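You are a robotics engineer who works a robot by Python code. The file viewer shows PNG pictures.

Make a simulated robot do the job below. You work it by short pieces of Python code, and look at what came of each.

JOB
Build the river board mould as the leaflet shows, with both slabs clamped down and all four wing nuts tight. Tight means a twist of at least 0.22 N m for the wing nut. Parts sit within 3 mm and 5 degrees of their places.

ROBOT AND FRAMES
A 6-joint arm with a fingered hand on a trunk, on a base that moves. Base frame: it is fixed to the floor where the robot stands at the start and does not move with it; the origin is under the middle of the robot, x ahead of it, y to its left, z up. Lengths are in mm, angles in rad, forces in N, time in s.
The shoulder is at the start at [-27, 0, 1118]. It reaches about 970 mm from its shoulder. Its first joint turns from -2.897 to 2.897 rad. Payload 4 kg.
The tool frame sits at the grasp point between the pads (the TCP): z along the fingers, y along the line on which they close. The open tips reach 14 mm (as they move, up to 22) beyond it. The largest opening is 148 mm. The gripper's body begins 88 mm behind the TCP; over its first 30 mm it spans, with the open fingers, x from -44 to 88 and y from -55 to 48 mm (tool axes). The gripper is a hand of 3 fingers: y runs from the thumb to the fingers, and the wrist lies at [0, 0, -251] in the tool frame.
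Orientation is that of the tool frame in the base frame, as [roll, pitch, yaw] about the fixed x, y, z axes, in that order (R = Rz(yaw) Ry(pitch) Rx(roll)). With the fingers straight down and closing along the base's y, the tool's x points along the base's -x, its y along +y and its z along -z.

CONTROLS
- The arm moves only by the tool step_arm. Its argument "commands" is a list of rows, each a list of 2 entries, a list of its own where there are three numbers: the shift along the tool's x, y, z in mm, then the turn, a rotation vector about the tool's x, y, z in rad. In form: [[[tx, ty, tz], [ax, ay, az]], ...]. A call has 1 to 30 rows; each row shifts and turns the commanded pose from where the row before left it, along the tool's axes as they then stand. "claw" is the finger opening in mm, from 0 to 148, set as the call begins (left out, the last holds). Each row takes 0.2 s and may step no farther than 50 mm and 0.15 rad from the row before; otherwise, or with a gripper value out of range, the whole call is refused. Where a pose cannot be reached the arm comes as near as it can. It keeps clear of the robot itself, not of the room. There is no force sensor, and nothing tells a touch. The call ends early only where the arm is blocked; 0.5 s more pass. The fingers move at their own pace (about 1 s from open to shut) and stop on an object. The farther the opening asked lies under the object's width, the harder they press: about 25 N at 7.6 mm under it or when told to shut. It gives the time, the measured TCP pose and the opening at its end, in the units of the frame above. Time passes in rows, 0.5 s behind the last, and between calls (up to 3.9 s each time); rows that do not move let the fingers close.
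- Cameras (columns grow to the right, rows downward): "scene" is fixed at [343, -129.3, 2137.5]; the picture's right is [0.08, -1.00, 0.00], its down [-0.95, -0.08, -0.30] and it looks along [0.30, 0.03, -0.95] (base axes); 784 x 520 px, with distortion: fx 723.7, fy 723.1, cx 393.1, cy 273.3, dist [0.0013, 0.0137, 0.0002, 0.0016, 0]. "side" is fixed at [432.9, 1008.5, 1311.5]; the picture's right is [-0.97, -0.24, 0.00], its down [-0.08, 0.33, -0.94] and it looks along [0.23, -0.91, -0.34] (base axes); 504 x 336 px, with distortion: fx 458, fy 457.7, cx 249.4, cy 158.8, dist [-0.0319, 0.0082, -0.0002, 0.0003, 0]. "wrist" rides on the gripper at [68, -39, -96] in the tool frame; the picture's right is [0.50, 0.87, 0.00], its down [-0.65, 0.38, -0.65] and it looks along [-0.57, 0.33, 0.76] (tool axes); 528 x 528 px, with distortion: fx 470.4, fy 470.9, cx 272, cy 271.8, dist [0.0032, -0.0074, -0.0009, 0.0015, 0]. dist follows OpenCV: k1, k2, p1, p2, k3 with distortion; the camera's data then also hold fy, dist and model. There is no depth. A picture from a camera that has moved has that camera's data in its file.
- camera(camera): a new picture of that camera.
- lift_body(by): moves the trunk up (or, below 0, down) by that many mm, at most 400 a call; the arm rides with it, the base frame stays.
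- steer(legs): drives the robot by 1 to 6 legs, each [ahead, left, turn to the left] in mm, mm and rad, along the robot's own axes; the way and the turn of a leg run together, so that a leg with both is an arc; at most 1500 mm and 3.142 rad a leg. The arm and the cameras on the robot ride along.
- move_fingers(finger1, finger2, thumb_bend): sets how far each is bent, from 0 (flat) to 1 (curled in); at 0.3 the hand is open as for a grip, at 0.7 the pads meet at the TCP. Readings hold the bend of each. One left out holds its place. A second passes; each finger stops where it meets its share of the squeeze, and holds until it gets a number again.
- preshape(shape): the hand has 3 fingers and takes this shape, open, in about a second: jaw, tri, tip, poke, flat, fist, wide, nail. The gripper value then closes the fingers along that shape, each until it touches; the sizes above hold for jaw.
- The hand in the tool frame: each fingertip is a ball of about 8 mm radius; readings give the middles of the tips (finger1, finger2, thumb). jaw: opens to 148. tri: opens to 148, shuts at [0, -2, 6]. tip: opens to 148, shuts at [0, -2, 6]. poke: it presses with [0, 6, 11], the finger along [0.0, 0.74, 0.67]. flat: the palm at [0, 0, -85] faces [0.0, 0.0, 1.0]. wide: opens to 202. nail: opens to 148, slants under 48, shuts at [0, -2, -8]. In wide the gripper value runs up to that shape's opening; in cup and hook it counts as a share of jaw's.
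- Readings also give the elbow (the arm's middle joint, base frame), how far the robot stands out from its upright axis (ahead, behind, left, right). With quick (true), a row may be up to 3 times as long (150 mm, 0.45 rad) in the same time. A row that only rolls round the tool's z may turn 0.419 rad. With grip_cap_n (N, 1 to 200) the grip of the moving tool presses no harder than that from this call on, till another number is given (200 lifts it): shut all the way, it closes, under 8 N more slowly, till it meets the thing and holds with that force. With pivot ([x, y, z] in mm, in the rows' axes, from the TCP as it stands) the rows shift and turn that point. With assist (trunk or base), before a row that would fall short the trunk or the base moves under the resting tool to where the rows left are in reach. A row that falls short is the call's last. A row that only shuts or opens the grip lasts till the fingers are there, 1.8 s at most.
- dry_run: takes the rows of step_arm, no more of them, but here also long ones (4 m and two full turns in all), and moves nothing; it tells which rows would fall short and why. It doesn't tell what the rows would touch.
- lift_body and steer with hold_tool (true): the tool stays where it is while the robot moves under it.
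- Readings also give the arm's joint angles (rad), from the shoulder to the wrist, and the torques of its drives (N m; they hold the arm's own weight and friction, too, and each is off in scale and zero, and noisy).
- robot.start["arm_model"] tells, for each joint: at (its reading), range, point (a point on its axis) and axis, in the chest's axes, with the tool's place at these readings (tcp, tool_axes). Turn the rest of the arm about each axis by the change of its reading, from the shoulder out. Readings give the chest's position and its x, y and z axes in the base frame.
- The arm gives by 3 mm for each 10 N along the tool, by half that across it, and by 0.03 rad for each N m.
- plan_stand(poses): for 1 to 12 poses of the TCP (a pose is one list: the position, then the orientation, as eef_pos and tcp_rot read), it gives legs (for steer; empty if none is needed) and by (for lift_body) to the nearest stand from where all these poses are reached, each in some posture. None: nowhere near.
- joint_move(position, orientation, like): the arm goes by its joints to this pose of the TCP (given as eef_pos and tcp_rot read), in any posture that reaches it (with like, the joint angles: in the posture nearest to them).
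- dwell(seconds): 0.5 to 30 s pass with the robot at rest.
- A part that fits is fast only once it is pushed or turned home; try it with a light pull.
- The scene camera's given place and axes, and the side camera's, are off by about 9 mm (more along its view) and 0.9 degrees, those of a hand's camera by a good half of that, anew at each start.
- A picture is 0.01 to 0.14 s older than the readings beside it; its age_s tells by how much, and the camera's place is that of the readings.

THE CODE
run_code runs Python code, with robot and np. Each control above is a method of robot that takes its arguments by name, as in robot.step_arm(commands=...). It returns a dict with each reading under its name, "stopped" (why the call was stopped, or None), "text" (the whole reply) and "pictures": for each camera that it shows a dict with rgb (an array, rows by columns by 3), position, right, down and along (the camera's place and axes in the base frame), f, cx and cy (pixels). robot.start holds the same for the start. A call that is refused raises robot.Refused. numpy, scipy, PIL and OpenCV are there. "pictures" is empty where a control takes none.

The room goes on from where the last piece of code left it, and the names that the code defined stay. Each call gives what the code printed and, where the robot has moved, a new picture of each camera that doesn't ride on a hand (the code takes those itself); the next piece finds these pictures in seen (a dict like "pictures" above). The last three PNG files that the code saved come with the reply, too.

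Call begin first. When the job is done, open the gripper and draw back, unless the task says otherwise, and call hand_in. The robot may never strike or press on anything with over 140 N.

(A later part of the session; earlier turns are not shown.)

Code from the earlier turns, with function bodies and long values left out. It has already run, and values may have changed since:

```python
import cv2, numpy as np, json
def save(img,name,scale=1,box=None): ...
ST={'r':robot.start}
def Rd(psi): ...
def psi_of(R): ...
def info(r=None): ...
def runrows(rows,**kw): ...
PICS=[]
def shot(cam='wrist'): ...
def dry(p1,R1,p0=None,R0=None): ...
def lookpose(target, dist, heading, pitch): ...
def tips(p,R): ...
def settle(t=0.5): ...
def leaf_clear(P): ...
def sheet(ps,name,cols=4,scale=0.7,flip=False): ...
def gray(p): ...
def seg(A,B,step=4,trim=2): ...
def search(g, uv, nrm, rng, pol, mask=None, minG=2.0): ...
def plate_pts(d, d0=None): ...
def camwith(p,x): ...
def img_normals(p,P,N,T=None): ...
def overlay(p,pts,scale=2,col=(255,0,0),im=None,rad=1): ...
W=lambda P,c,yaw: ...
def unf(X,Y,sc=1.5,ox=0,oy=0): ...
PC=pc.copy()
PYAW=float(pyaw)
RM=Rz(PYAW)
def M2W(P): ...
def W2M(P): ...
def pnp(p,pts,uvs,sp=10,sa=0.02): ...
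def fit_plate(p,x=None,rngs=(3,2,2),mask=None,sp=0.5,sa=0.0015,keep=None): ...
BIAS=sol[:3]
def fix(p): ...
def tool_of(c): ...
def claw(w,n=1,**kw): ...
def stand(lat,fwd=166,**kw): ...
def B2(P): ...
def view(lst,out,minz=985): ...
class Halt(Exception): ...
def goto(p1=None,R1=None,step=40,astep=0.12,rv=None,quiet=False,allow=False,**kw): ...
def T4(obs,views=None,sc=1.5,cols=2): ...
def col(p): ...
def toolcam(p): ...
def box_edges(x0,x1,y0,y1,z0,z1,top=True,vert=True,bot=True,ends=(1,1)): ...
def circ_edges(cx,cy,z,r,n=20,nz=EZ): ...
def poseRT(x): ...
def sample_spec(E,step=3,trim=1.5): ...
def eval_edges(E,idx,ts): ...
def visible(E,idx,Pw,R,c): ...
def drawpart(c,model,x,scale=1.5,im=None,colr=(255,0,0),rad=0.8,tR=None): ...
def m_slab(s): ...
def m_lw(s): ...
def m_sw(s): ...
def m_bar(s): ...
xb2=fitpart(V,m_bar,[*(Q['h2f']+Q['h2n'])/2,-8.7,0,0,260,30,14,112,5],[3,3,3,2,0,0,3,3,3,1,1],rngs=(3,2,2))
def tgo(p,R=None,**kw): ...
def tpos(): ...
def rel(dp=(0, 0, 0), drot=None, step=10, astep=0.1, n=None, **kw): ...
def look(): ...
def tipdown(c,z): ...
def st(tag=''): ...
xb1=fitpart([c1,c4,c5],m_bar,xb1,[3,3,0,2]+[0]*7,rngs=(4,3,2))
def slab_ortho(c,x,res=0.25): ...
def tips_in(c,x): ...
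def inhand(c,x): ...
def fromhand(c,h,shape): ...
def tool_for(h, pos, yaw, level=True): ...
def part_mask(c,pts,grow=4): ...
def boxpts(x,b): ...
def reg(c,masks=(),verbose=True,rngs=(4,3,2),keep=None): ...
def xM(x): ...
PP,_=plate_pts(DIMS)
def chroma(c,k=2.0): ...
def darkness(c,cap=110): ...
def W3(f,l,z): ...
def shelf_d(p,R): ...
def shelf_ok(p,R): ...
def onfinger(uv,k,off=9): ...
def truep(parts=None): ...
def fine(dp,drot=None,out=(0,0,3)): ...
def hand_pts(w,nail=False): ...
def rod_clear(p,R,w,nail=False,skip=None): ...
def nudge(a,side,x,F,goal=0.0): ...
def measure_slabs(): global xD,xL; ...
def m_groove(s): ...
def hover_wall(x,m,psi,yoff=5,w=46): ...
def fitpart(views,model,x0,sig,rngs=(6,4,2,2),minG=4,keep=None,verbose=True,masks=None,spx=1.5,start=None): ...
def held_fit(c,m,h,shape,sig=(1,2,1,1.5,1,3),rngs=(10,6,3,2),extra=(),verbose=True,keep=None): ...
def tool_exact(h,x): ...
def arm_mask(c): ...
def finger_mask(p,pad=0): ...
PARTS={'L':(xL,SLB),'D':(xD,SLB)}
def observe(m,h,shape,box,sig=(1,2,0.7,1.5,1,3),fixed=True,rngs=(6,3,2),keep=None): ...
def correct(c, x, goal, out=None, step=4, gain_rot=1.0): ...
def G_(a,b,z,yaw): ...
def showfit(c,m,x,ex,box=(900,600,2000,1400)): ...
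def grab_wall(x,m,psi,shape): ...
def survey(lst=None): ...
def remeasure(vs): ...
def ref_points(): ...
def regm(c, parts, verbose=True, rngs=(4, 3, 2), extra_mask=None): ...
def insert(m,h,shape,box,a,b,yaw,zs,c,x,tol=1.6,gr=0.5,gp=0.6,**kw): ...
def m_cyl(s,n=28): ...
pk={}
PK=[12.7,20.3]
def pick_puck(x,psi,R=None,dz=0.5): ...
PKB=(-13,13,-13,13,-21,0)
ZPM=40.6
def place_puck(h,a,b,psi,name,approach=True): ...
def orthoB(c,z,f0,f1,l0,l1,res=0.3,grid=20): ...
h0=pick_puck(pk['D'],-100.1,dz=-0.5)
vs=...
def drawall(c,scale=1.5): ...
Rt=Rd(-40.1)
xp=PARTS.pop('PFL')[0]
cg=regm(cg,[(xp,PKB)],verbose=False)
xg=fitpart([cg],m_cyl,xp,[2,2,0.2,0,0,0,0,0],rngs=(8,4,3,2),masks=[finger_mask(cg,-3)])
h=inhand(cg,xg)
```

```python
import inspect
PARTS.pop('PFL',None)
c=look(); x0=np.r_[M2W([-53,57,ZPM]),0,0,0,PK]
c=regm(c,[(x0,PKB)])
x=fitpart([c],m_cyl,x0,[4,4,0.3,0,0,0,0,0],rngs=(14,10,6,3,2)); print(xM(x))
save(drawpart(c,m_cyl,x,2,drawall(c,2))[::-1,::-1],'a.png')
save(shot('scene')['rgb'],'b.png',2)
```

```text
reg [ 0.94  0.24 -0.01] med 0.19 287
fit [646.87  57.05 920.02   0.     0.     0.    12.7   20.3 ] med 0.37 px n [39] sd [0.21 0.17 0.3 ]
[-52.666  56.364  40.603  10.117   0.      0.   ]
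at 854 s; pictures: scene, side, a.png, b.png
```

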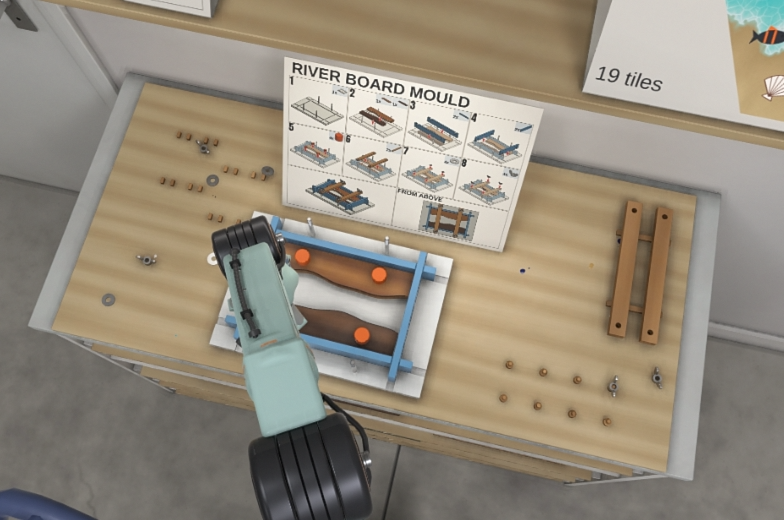

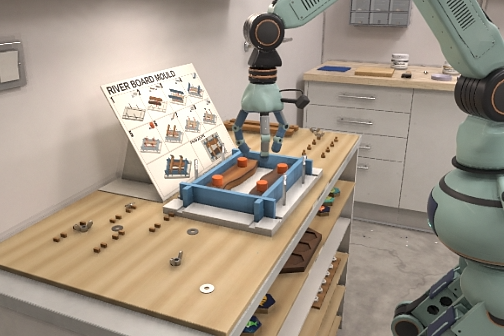

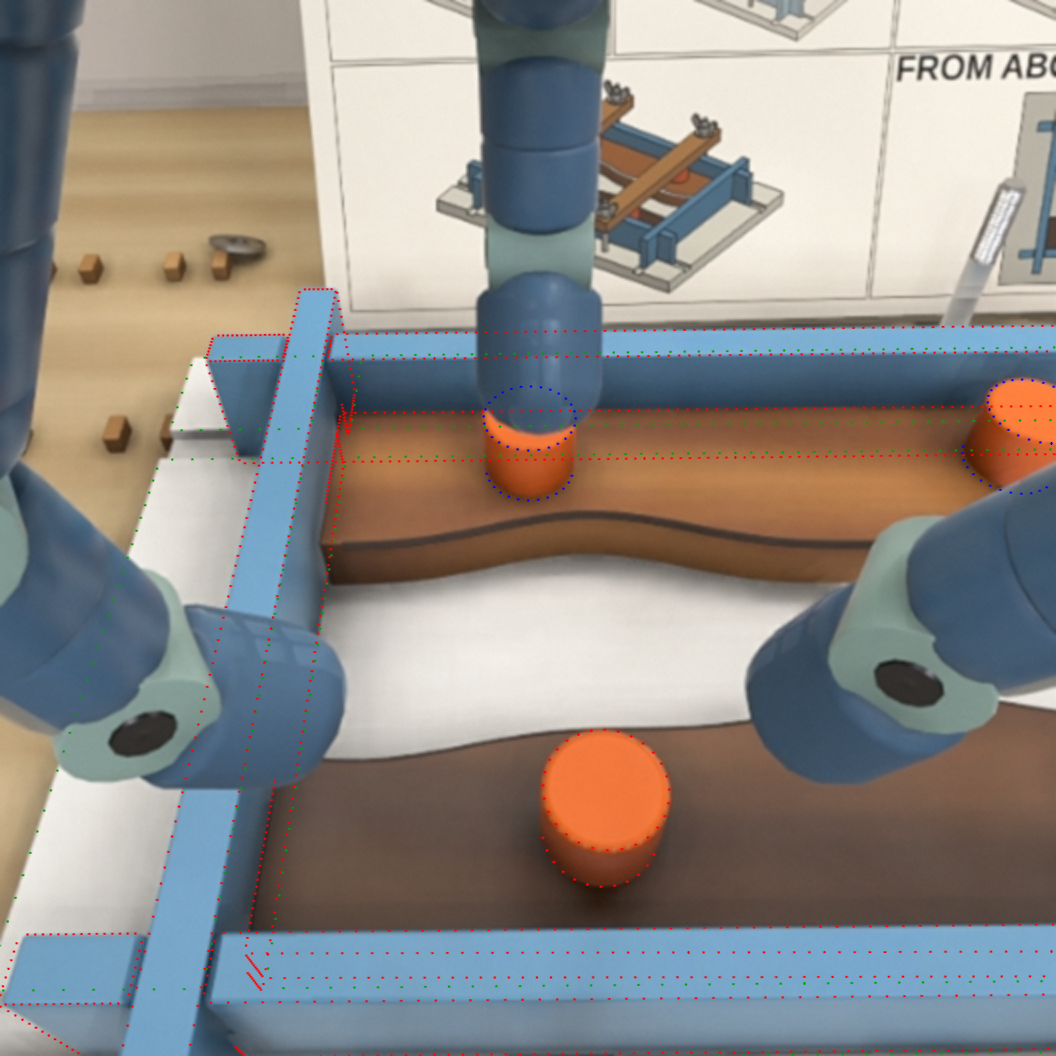

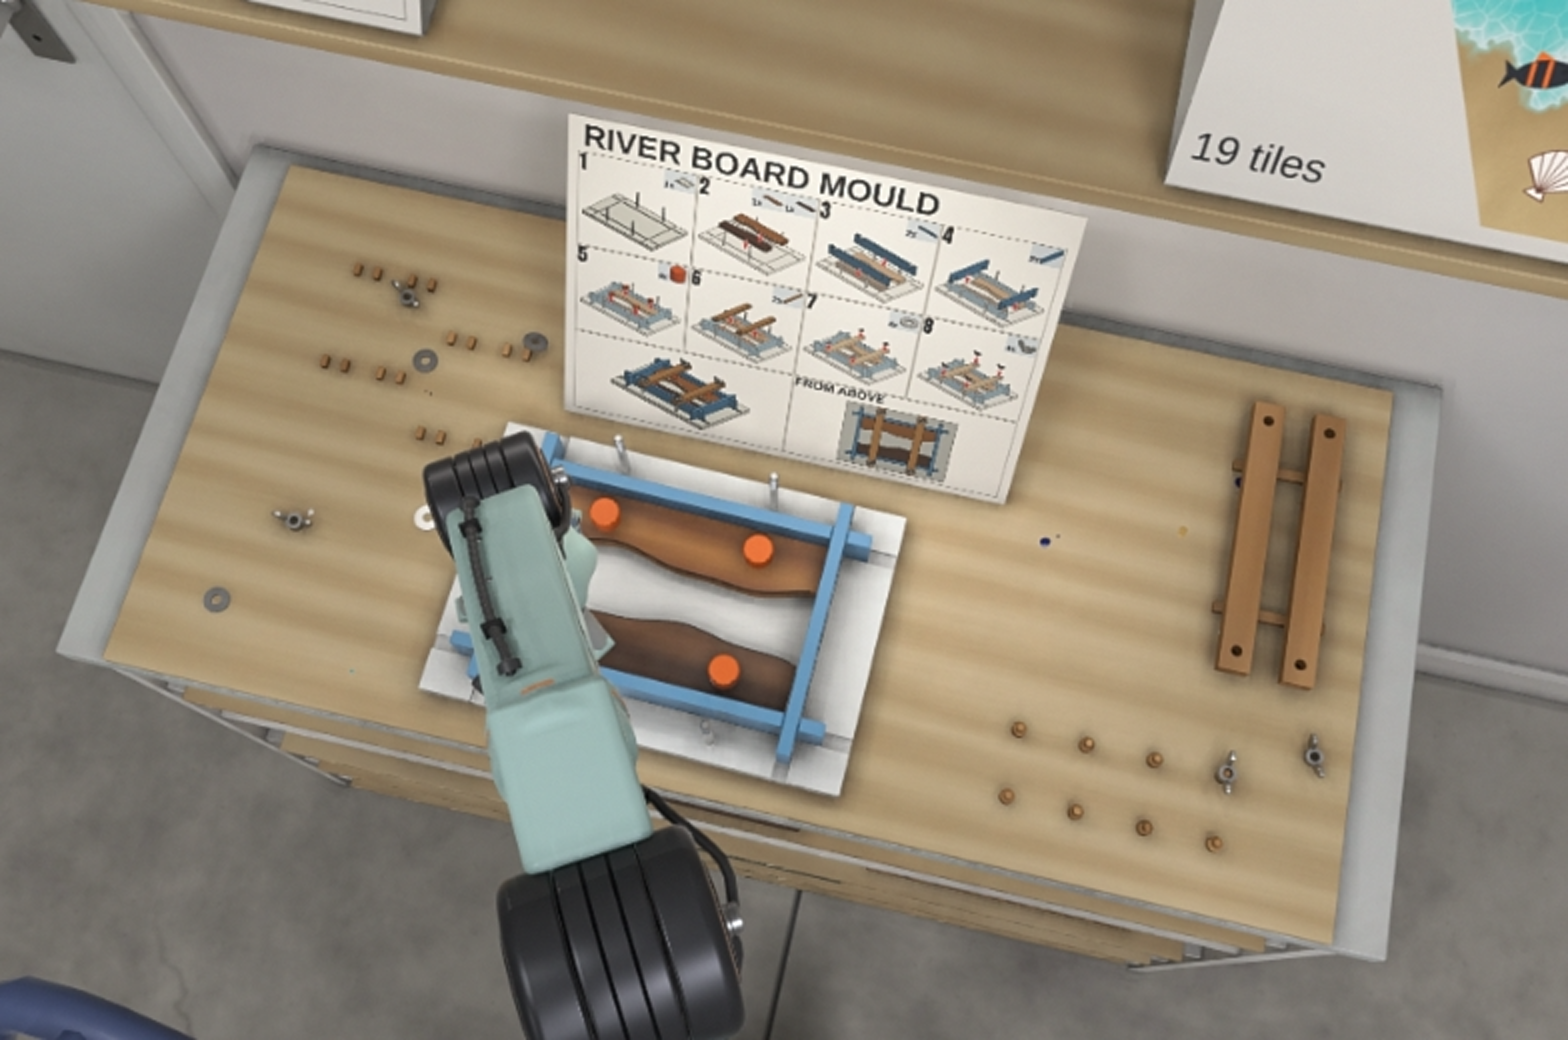

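```python
PARTS_PFL=x.copy()
ws=[p for p in PICS if p['cam']=='wrist'][-13:-1]
for p in ws: print(p['id'],p['r']['time_s'],W2M(p['tp']+BIAS).round(1),p['r']['width'],p['r']['fingertips'])
sheet(ws,'a.png',4,0.75,True)
```

```text
328 820.6 [-56.5 -70.1  84.3] 60.6 [[31.7, 18.5, 6.0], [-33.2, 18.9, 5.6], [0.1, -37.3, 6.7]]
329 824.2 [-88.9  -5.9 187.1] 147.9 [[71.1, 40.4, 5.9], [-70.9, 40.2, 6.0], [-0.5, -82.1, 5.6]]
330 827.8 [  5.8 -73.6 171.6] 147.9 [[71.1, 40.4, 5.9], [-70.9, 40.2, 6.0], [-0.5, -82.1, 5.6]]
331 831.5 [-88.3  -5.  189.7] 147.9 [[71.1, 40.4, 5.9], [-70.9, 40.2, 6.0], [-0.5, -82.1, 5.6]]
332 835.2 [ -5.2  69.  172.1] 147.9 [[71.1, 40.4, 5.9], [-70.9, 40.2, 6.0], [-0.5, -82.1, 5.6]]
333 840.1 [-54.3  71.2  61.7] 32.6 [[21.6, 11.9, 5.9], [-21.2, 11.8, 5.9], [-0.2, -23.8, 6.2]]
334 841.2 [-56.   69.7  60.1] 32.6 [[21.6, 11.9, 5.9], [-21.2, 11.8, 5.9], [-0.2, -23.8, 6.2]]
335 844.5 [-56.6  70.   40.4] 27.7 [[14.8, 8.5, 4.6], [-15.7, 9.1, 3.9], [-0.2, -20.2, 5.2]]
336 845.8 [-57.1  70.4  42.4] 28.0 [[14.8, 8.5, 4.6], [-16.8, 8.3, 4.3], [-0.2, -20.2, 5.2]]
337 847.2 [-56.1  69.6  42.1] 28.0 [[14.8, 8.5, 4.6], [-16.8, 8.3, 4.3], [-0.2, -20.2, 5.2]]
338 848.3 [-55.3  70.3  41.9] 28.0 [[14.8, 8.5, 4.6], [-16.8, 8.3, 4.3], [-0.2, -20.2, 5.2]]
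339 853.0 [-55.7  71.   85.2] 59.7 [[32.7, 18.9, 5.7], [-31.9, 17.8, 6.0], [0.4, -37.8, 5.7]]
at 854 s; pictures: a.png
```

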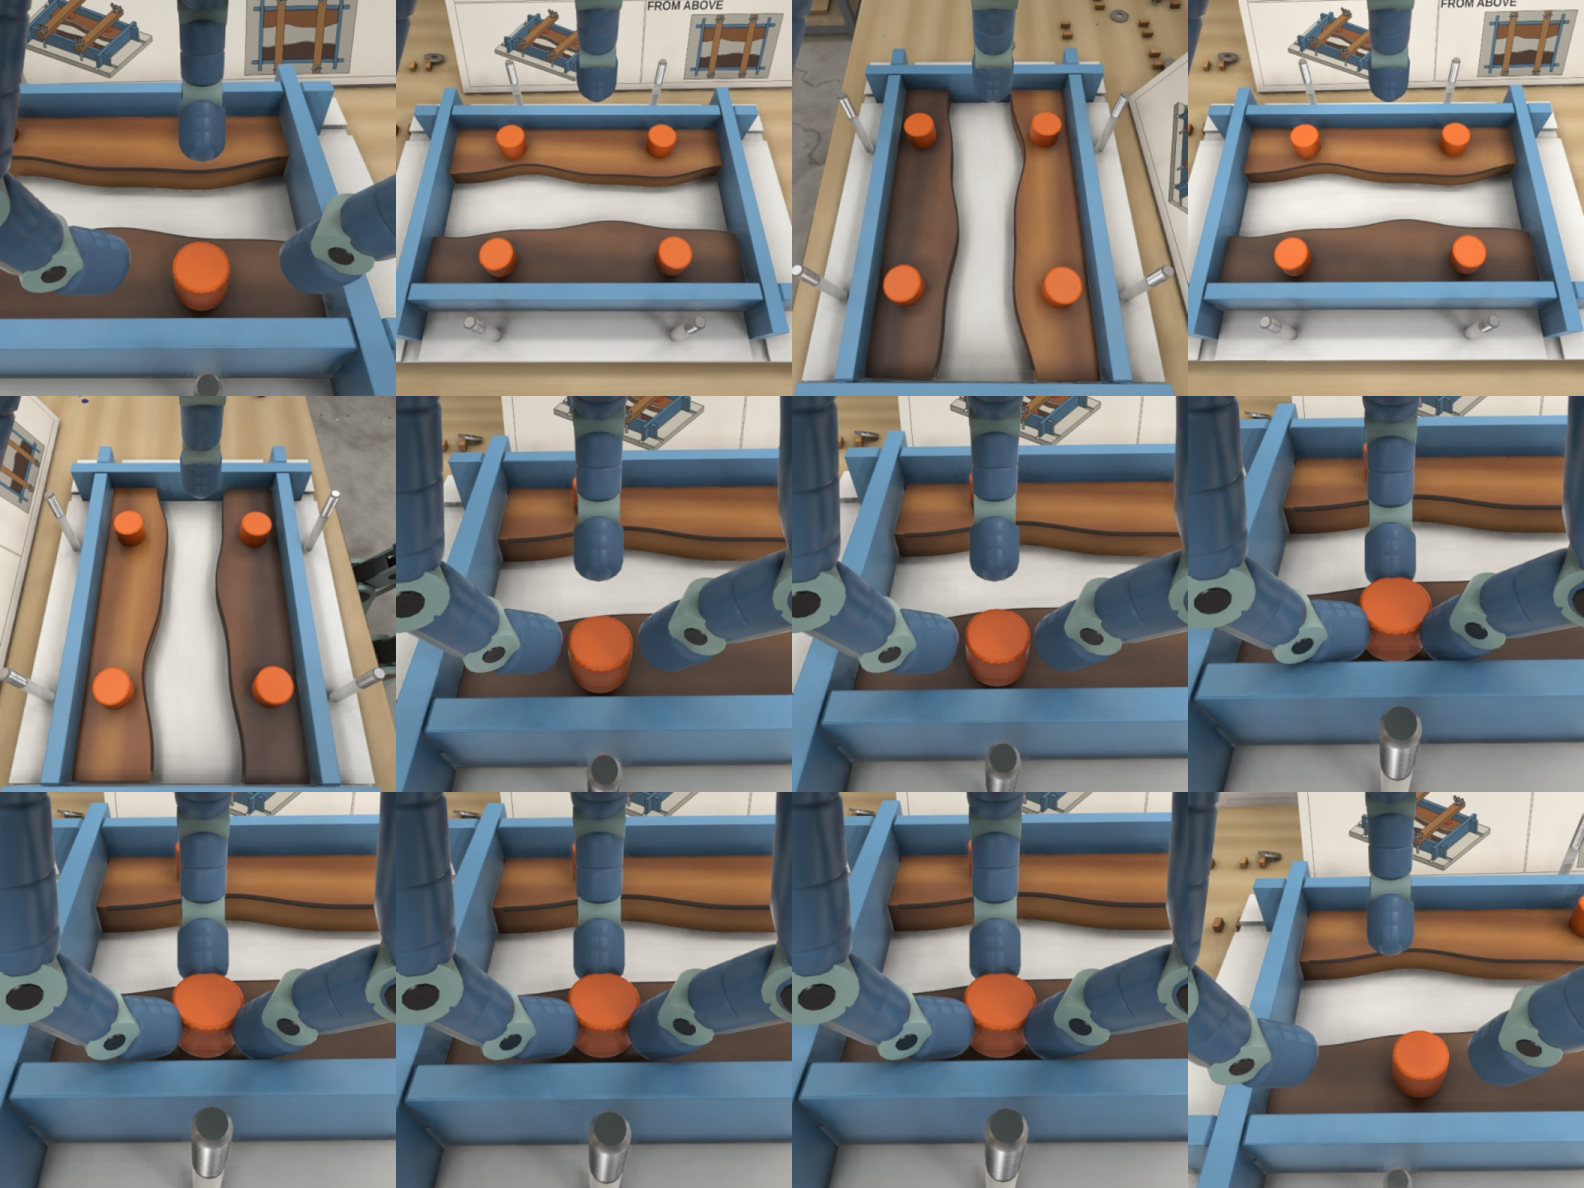

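```python
Rt=Rd(-40.1); x=PARTS_PFL.copy()
G=x[:3]+[0,0,-1.5]
tgo(G+[0,0,50],Rt,claw=38,step=15); tgo(G+[0,0,22],Rt,step=10)
c=look(); c=regm(c,[(x,PKB)]); y=fitpart([c],m_cyl,x,[2,2,0.0,0,0,0,0,0],rngs=(8,6,3,2)); pt,Rr=tool_of(c); print(xM(y)[:3],W2M(pt))
rel(y[:3]+[0,0,-1.5]-pt,step=5); c1=look(); c1=regm(c1,[(y,PKB)]); print(W2M(tool_of(c1)[0]),ST['r']['joint torques'])
sheet([drawpart(c,m_cyl,y),drawpart(c1,m_cyl,y)],'a.png',2,1,True)
```

```text
reg [ 0.55 -0.22 -0.23] med 0.18 148
fit [646.98  57.05 920.02   0.     0.     0.    12.7   20.3 ] med 0.57 px n [39] sd [0.15 0.14]
[-52.554  56.379  40.603] [-51.948  56.037  61.   ]
reg [ 0.74  0.02 -0.76] med 0.14 97
[-53.208  55.815  38.31 ] [-0.51, -19.72, 0.46, -4.43, 0.06, 0.0, 0.16]
at 859 s; pictures: scene, side, a.png
```

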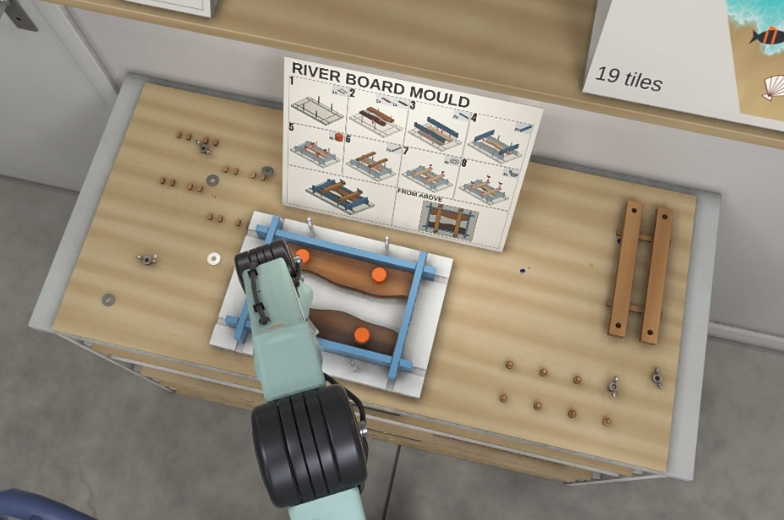

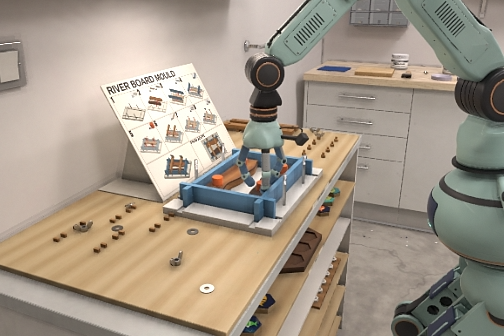

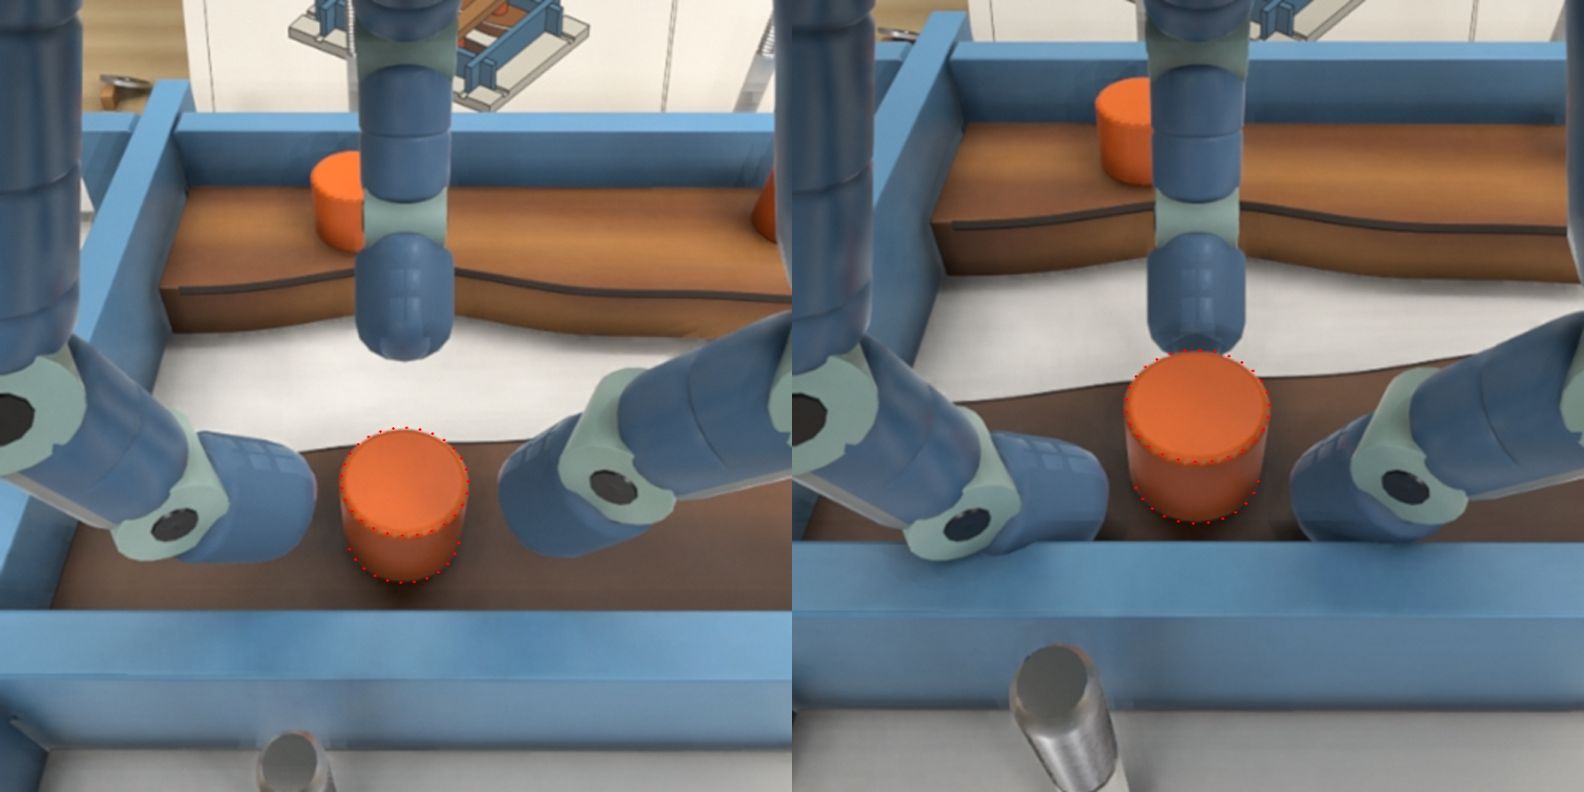

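```python
claw(29,1,grip_cap_n=6); claw(19,2); cg=look(); st(); print(ST['r']['fingertips'])
cg=regm(cg,[(y,PKB)]); xg=fitpart([cg],m_cyl,y,[2,2,0.3,0,0,0,0,0],rngs=(8,4,3,2),masks=[finger_mask(cg,-3)]); h=inhand(cg,xg); print(h[0],xM(xg))
rel((0,0,3),step=2); c=look(); c=regm(c,[(fromhand(c,h,PK),PKB)]); print(xM(fromhand(c,h,PK)))
sheet([drawpart(cg,m_cyl,xg),drawpart(c,m_cyl,fromhand(c,h,PK))],'a.png',2,1,True)
```

```text
p [645.616  56.848 918.642] w 27.5 tips [[16.1, 8.9, 3.9], [-16.6, 9.5, 4.9], [-0.1, -18.7, 5.5]] tq [-0.9, -19.48, 0.25, -4.79, 0.05, 0.06, 0.05]
[[16.1, 8.9, 3.9], [-16.6, 9.5, 4.9], [-0.1, -18.7, 5.5]]
reg [ 0.73 -0.15 -0.73] med 0.14 80
fit [646.63  56.52 919.97   0.     0.     0.    12.7   20.3 ] med 0.71 px n [28] sd [0.25 0.2  0.29]
[-0.288  0.27  -2.243] [-52.804  55.804  40.552  10.117   0.      0.   ]
reg [ 1.35 -0.32 -0.6 ] med 0.25 91
[-52.72   56.202  43.535  10.066  -0.028   0.009]
at 863 s; pictures: scene, side, a.png
```

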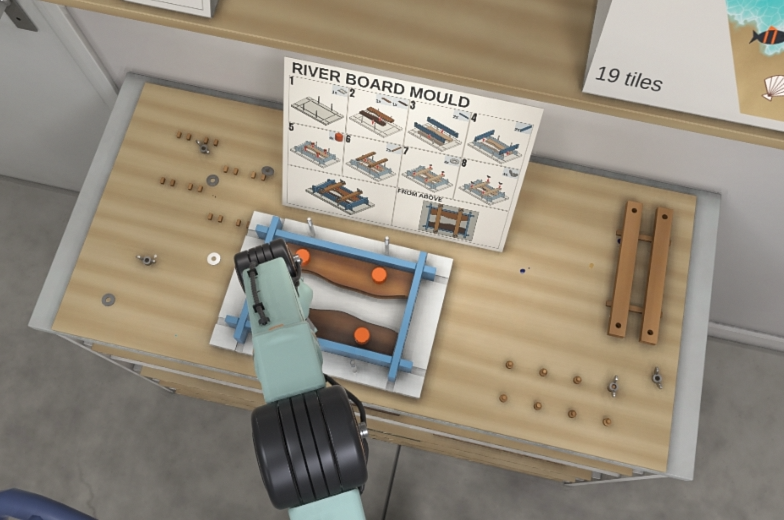

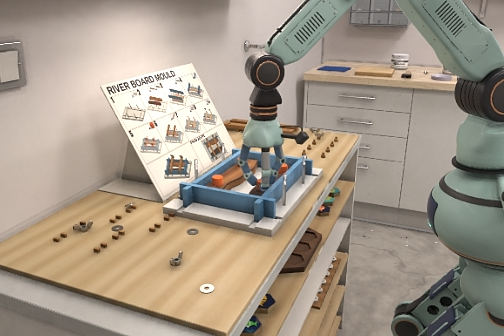

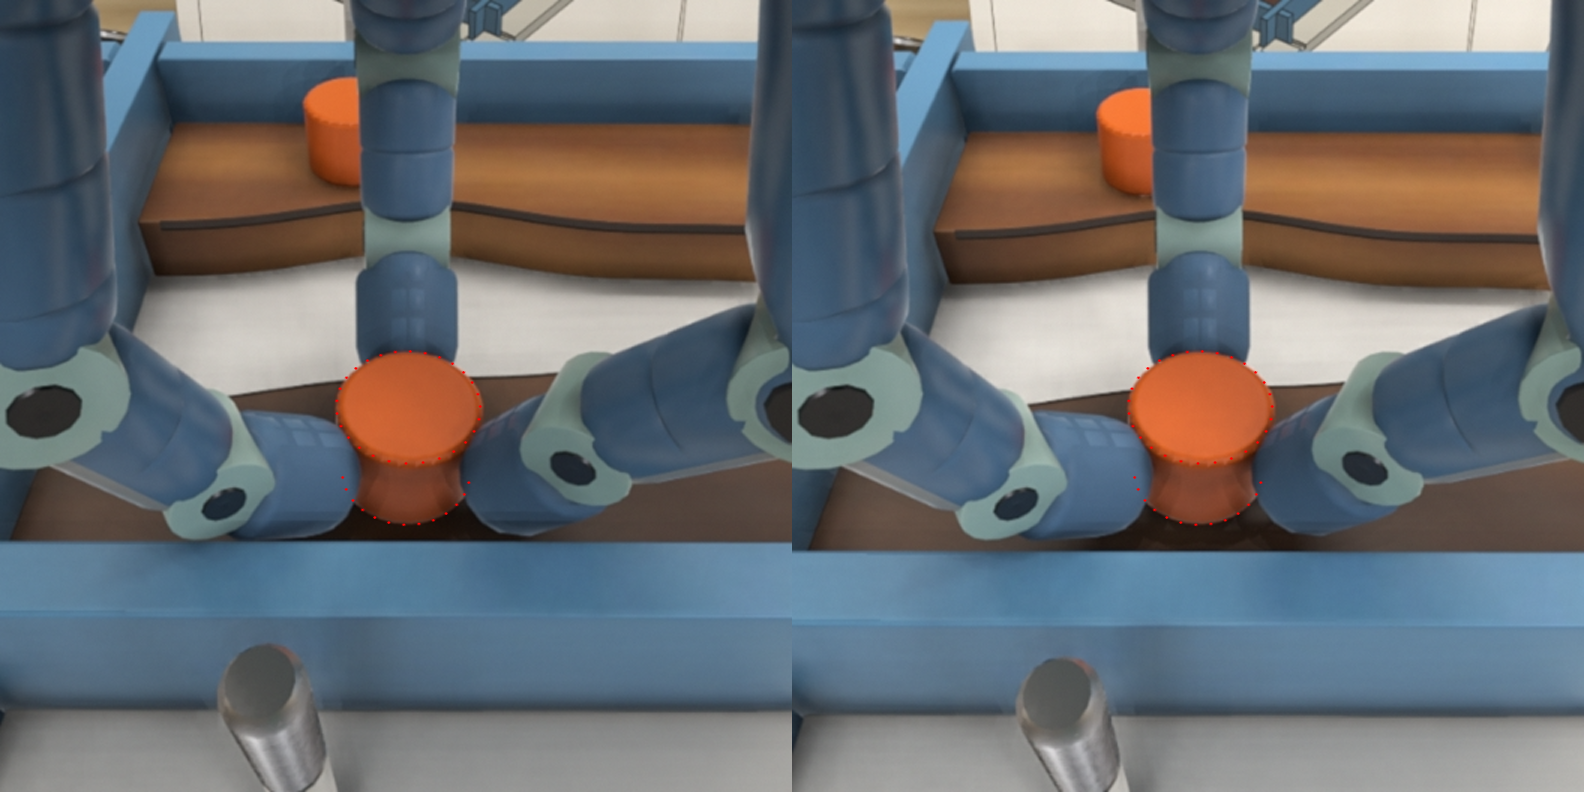

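```python
def measP():
    c=look(); c=regm(c,[(fromhand(c,h,PK),PKB)],verbose=False); xm=xM(fromhand(c,h,PK))[:3]; print(xm); return xm
a,b=-55.2,70
xm=xM(fromhand(c,h,PK))[:3]
rel(RM@(np.array([a+1,b,ZPM+2.5])-xm),step=4)
for i in range(4):
    xm=measP(); e=np.array([a,b,ZPM+2])-xm
    if np.linalg.norm(e[:2])<0.55: break
    fine(RM@(e*[.8,.8,1]),out=RM@[2.5,2.5,1])
rel((0,0,ZPM-0.3-xm[2]),step=2); measP()
claw(26,1); print(ST['r']['fingertips']); claw(33,2); print(ST['r']['fingertips']); c1=look()
c1=regm(c1,[(np.r_[M2W([a,b,ZPM]),0,0,0,PK],PKB)]); y=fitpart([c1],m_cyl,np.r_[M2W([a,b,ZPM]),0,0,0,PK],[2,2,0.0,0,0,0,0,0],rngs=(8,4,3,2),masks=[finger_mask(c1,-3)]); print(xM(y))
save(drawpart(c1,m_cyl,y)[::-1,::-1],'a.png')
```

```text
[-54.142  69.776  43.113]
[-54.972  70.171  42.297]
[-54.847  70.244  40.546]
[[18.6, 9.3, 6.4], [-17.0, 10.1, 5.1], [0.2, -19.8, 5.2]]
[[21.5, 11.9, 6.0], [-20.6, 11.3, 5.0], [0.5, -24.1, 4.2]]
reg [ 1.15  0.2  -0.79] med 0.23 129
fit [645.93  71.09 920.02   0.     0.     0.    12.7   20.3 ] med 0.47 px n [36] sd [0.14 0.13]
[-56.055  70.019  40.6    10.117   0.      0.   ]
at 869 s; pictures: scene, side, a.png
```

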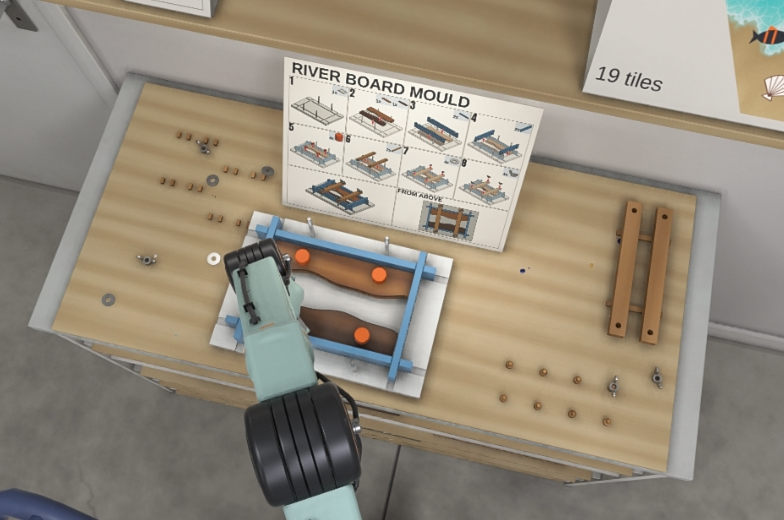

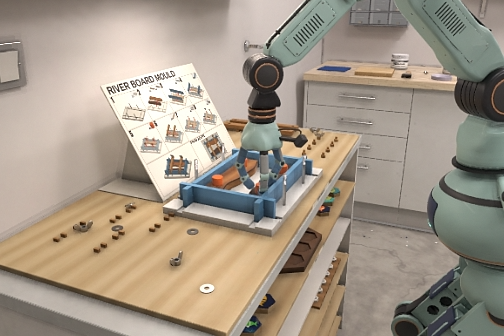

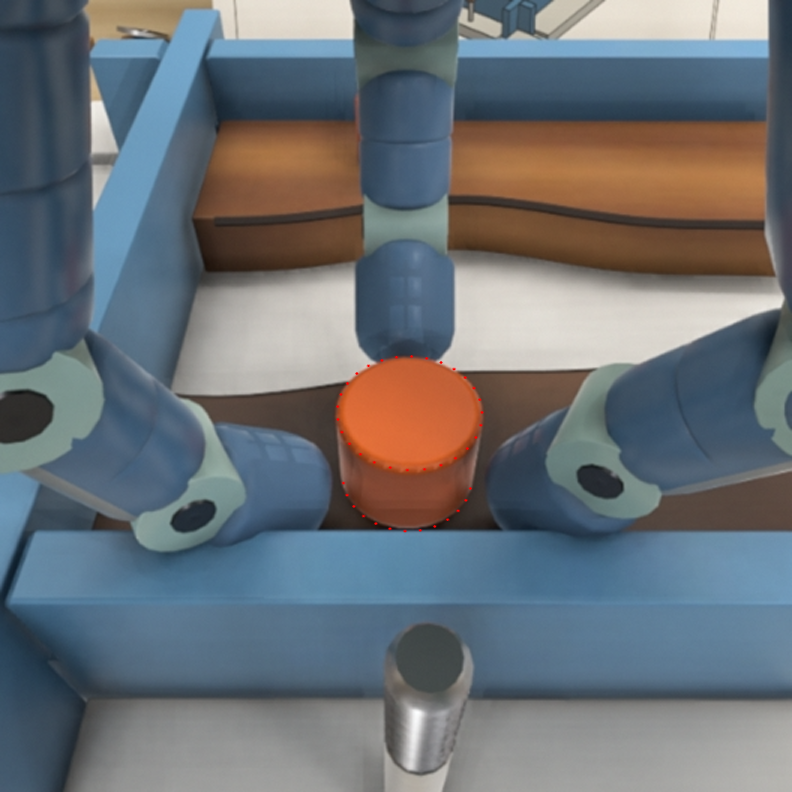

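```python
ims=[]
for dz in(4,5,6,10):
    rel((0,0,dz),step=2.5); c=look(); print(ST['r']['fingertips']); ims.append(drawpart(c,m_cyl,y,1))
rel((0,0,25),step=10); claw(60); tgo(np.r_[tpos()[:2],1000],step=20)
c=look(); c=regm(c,[(y,PKB)]); y=fitpart([c],m_cyl,y,[2,2,0.0,0,0,0,0,0],rngs=(8,4,3,2)); print(xM(y)); PARTS['PFL']=(y,PKB)
sheet(ims,'a.png',4,0.75,True); save(drawall(c,2)[::-1,::-1],'b.png')
```

```text
[[21.5, 11.9, 6.0], [-20.5, 11.7, 6.0], [0.1, -23.6, 6.1]]
[[21.5, 11.9, 6.0], [-20.5, 11.7, 6.0], [0.1, -23.6, 6.1]]
[[21.5, 11.9, 6.0], [-20.5, 11.7, 6.0], [0.1, -23.6, 6.1]]
[[21.5, 11.9, 6.0], [-20.5, 11.7, 6.0], [0.1, -23.6, 6.1]]
reg [ 0.9  -0.17  0.33] med 0.17 288
fit [645.98  71.07 920.02   0.     0.     0.    12.7   20.3 ] med 0.25 px n [38] sd [0.15 0.17]
[-55.998  70.013  40.6    10.117   0.      0.   ]
at 878 s; pictures: scene, side, a.png, b.png
```

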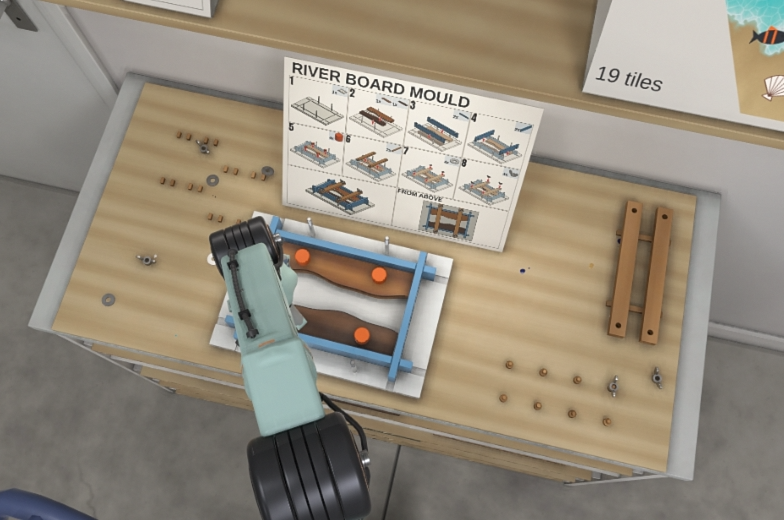

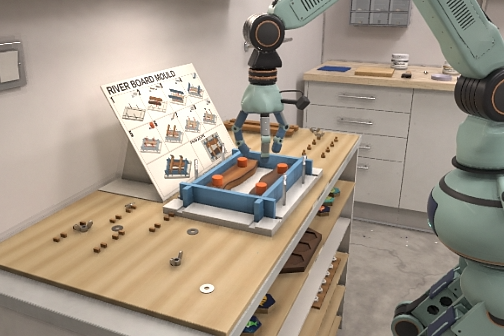

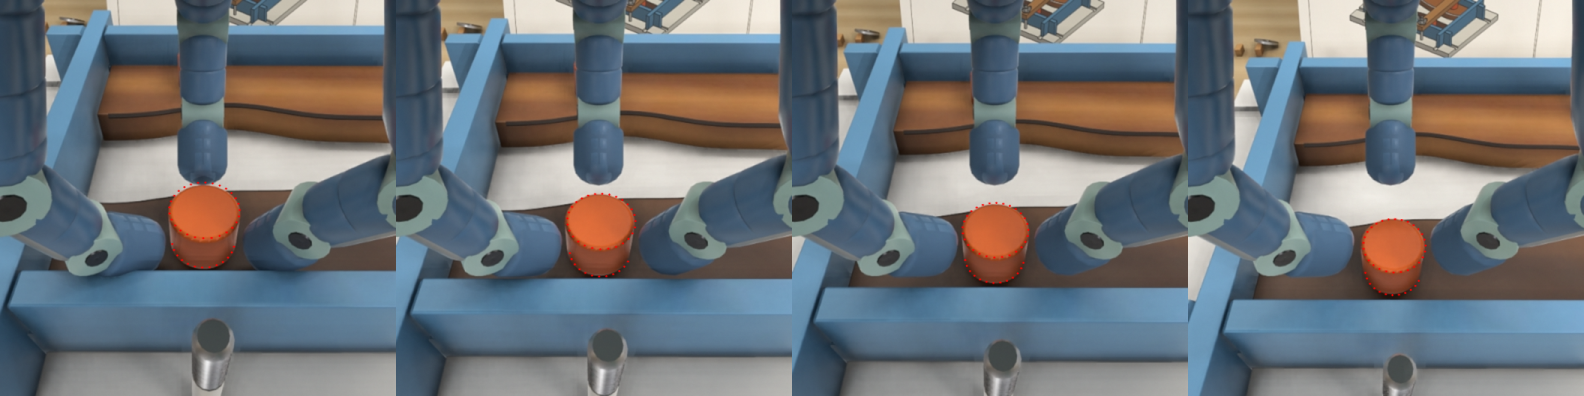

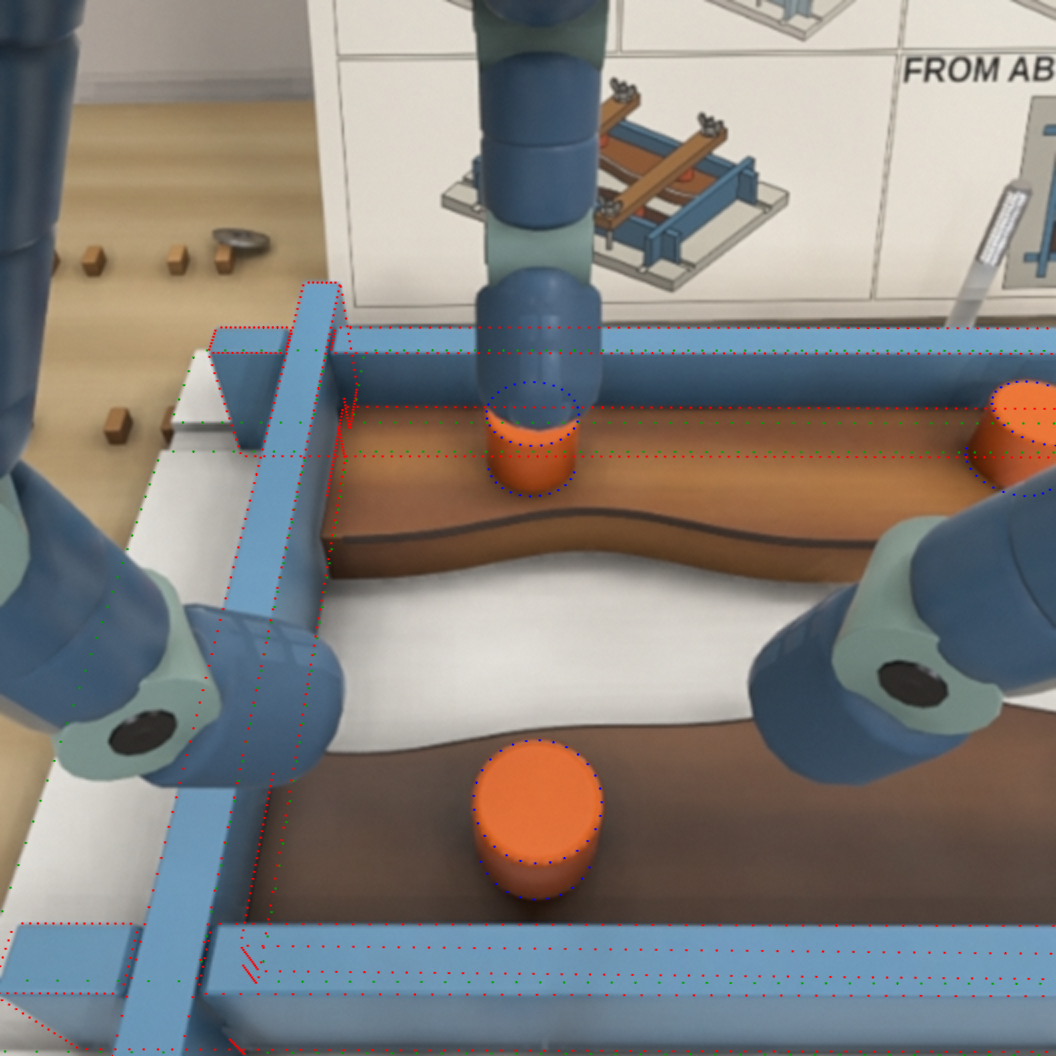

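```python
claw(148)
vs=survey(); remeasure(vs)
for k in['PBL','PBR','PFL','PFR']:
    y=fitpart(vs,m_cyl,PARTS[k][0],[2,2,1,0,0,0,0,0],rngs=(5,3,2),verbose=False); print(k,xM(y)[:3].round(2),ST['fit']); PARTS[k]=(y,PKB)
sheet([drawall(c,1.5) for c in vs],'a.png',3,0.7,True); info()
print(xb1,xb2)
```

```text
reg [ 0.73 -0.41  0.08] med 0.08 451
reg [-0.31 -0.   -0.72] med 0.13 626
reg [-1.14 -0.18  0.05] med 0.11 674
L [78.92 -0.45 19.8  89.85  0.    0.  ] 9.00 0
D [-78.47   0.93  19.8  -90.37   0.     0.  ] 9.00 0
W1 [86.57  0.49 39.9  89.97  0.06 -0.25] 0.12 700
W2 [-85.52   0.6   40.45  90.02  -0.04   0.04] 0.11 650
S1 [   0.91 -135.93   40.2    -0.      0.01   -0.21] 0.09 479
S2 [  0.35 136.27  39.97  -0.01   0.06   0.31] 0.16 273
PBL [55.42 69.79 40.11] (np.float64(0.2850822705982773), 120)
PBR [ 55.89 -70.29  40.03] (np.float64(0.2158059840051232), 121)
PFL [-56.09  69.88  40.51] (np.float64(0.2316822665785181), 119)
PFR [-56.04 -69.07  40.2 ] (np.float64(0.2957169365091296), 122)
t 890.5 p [ 669.5 -154.2 1038. ] psi 50.5 z [-0.034 -0.19  -0.981] w 147.6 q [-0.182, 0.344, 0.0, 1.635, -0.243, 1.08, -2.279] base [180.5, -124.4, -0.134] trunk [-267.0, 49.0]
[ 791.528 -529.358  885.564   -8.602    0.       0.     259.087   27.472   14.082  111.789    4.811] [ 782.454 -584.358  885.512   -8.658    0.       0.     259.624   27.556   14.151  111.92     4.827]
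at 890 s; pictures: scene, side, a.png
```

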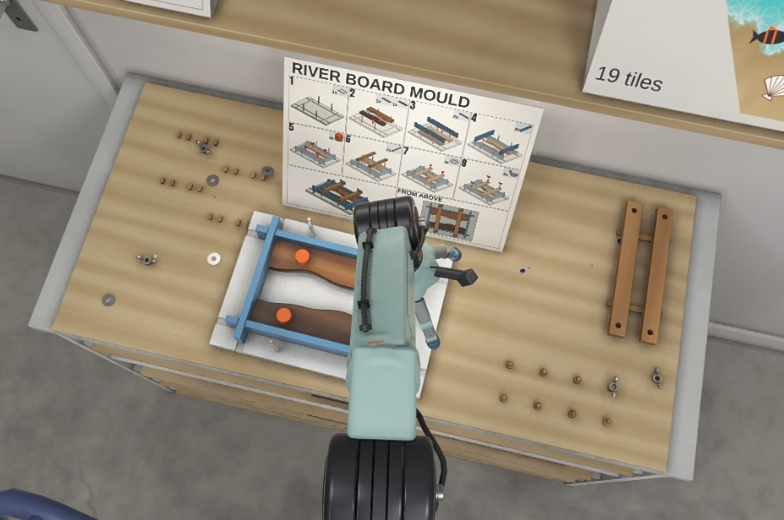

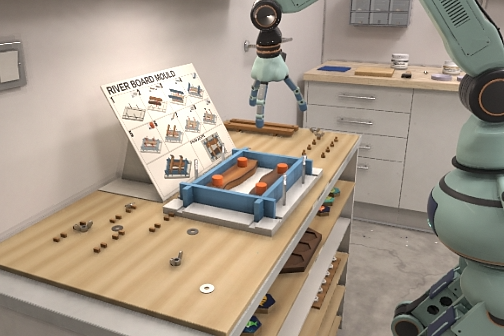

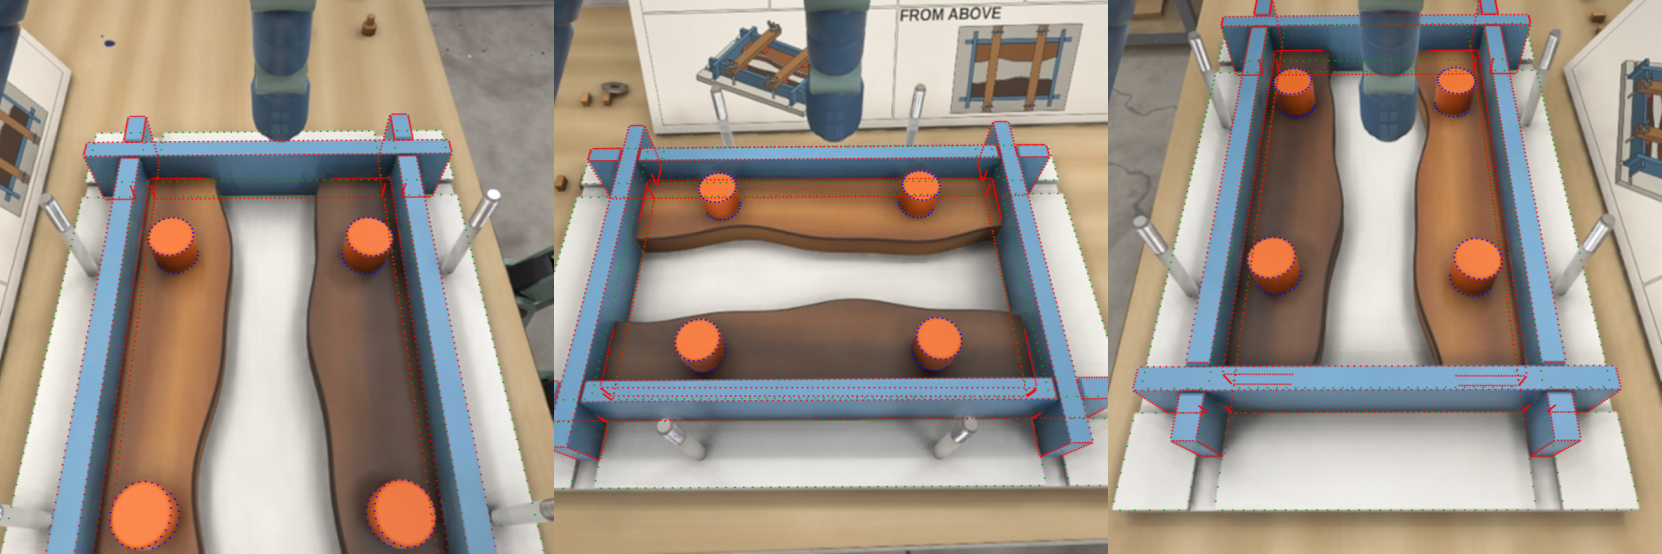

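```python
BS=[259.6,27.6,14.1,112,4.85]; BB=(-130,130,-14,14,-14,0)
tgo(W3(640,-120,1010),Rd(-8.6),claw=54)
stand(-390,200)
x=np.r_[xb1[:6],BS]; t,R=poseRT(x); Rt=Rd(x[3]); G=t+Rt@[0,8.5,0]
print(dry(G+[0,0,60]-BIAS,Rt))
tgo(np.r_[tpos()[:2],980],step=20)
tgo(G+[0,0,70],Rt); c=look()
y=fitpart([c],m_bar,x,[2,2,0,1,0,0]+[0]*5,rngs=(8,4,3,2)); print(inhand(c,y)[0])
save(drawpart(c,m_bar,y)[::-1,::-1],'a.png'); info()
```

```text
stand: fwd 199 lat -395 head -0.140
every row is in reach
fingertips at the last pose, as now bent (base frame): [[765.0, -498.0, 940.0], [825.0, -506.0, 941.0], [787.0, -553.0, 940.0]]
fit [ 790.   -528.75  885.56   -8.7     0.      0.    259.6    27.6    14.1   112.      4.85] med 0.39 px n [146] sd [0.21 0.1  0.07]
[ 0.717 -8.065 69.08 ]
t 898.7 p [ 791.2 -519.6  955.3] psi -8.6 z [ 0.003 -0.001 -1.   ] w 54.2 q [0.016, 0.894, 0.0, 0.846, 0.003, 1.26, -1.574] base [142.2, -418.4, -0.14] trunk [-267.0, 49.0]
at 899 s; pictures: scene, side, a.png
```

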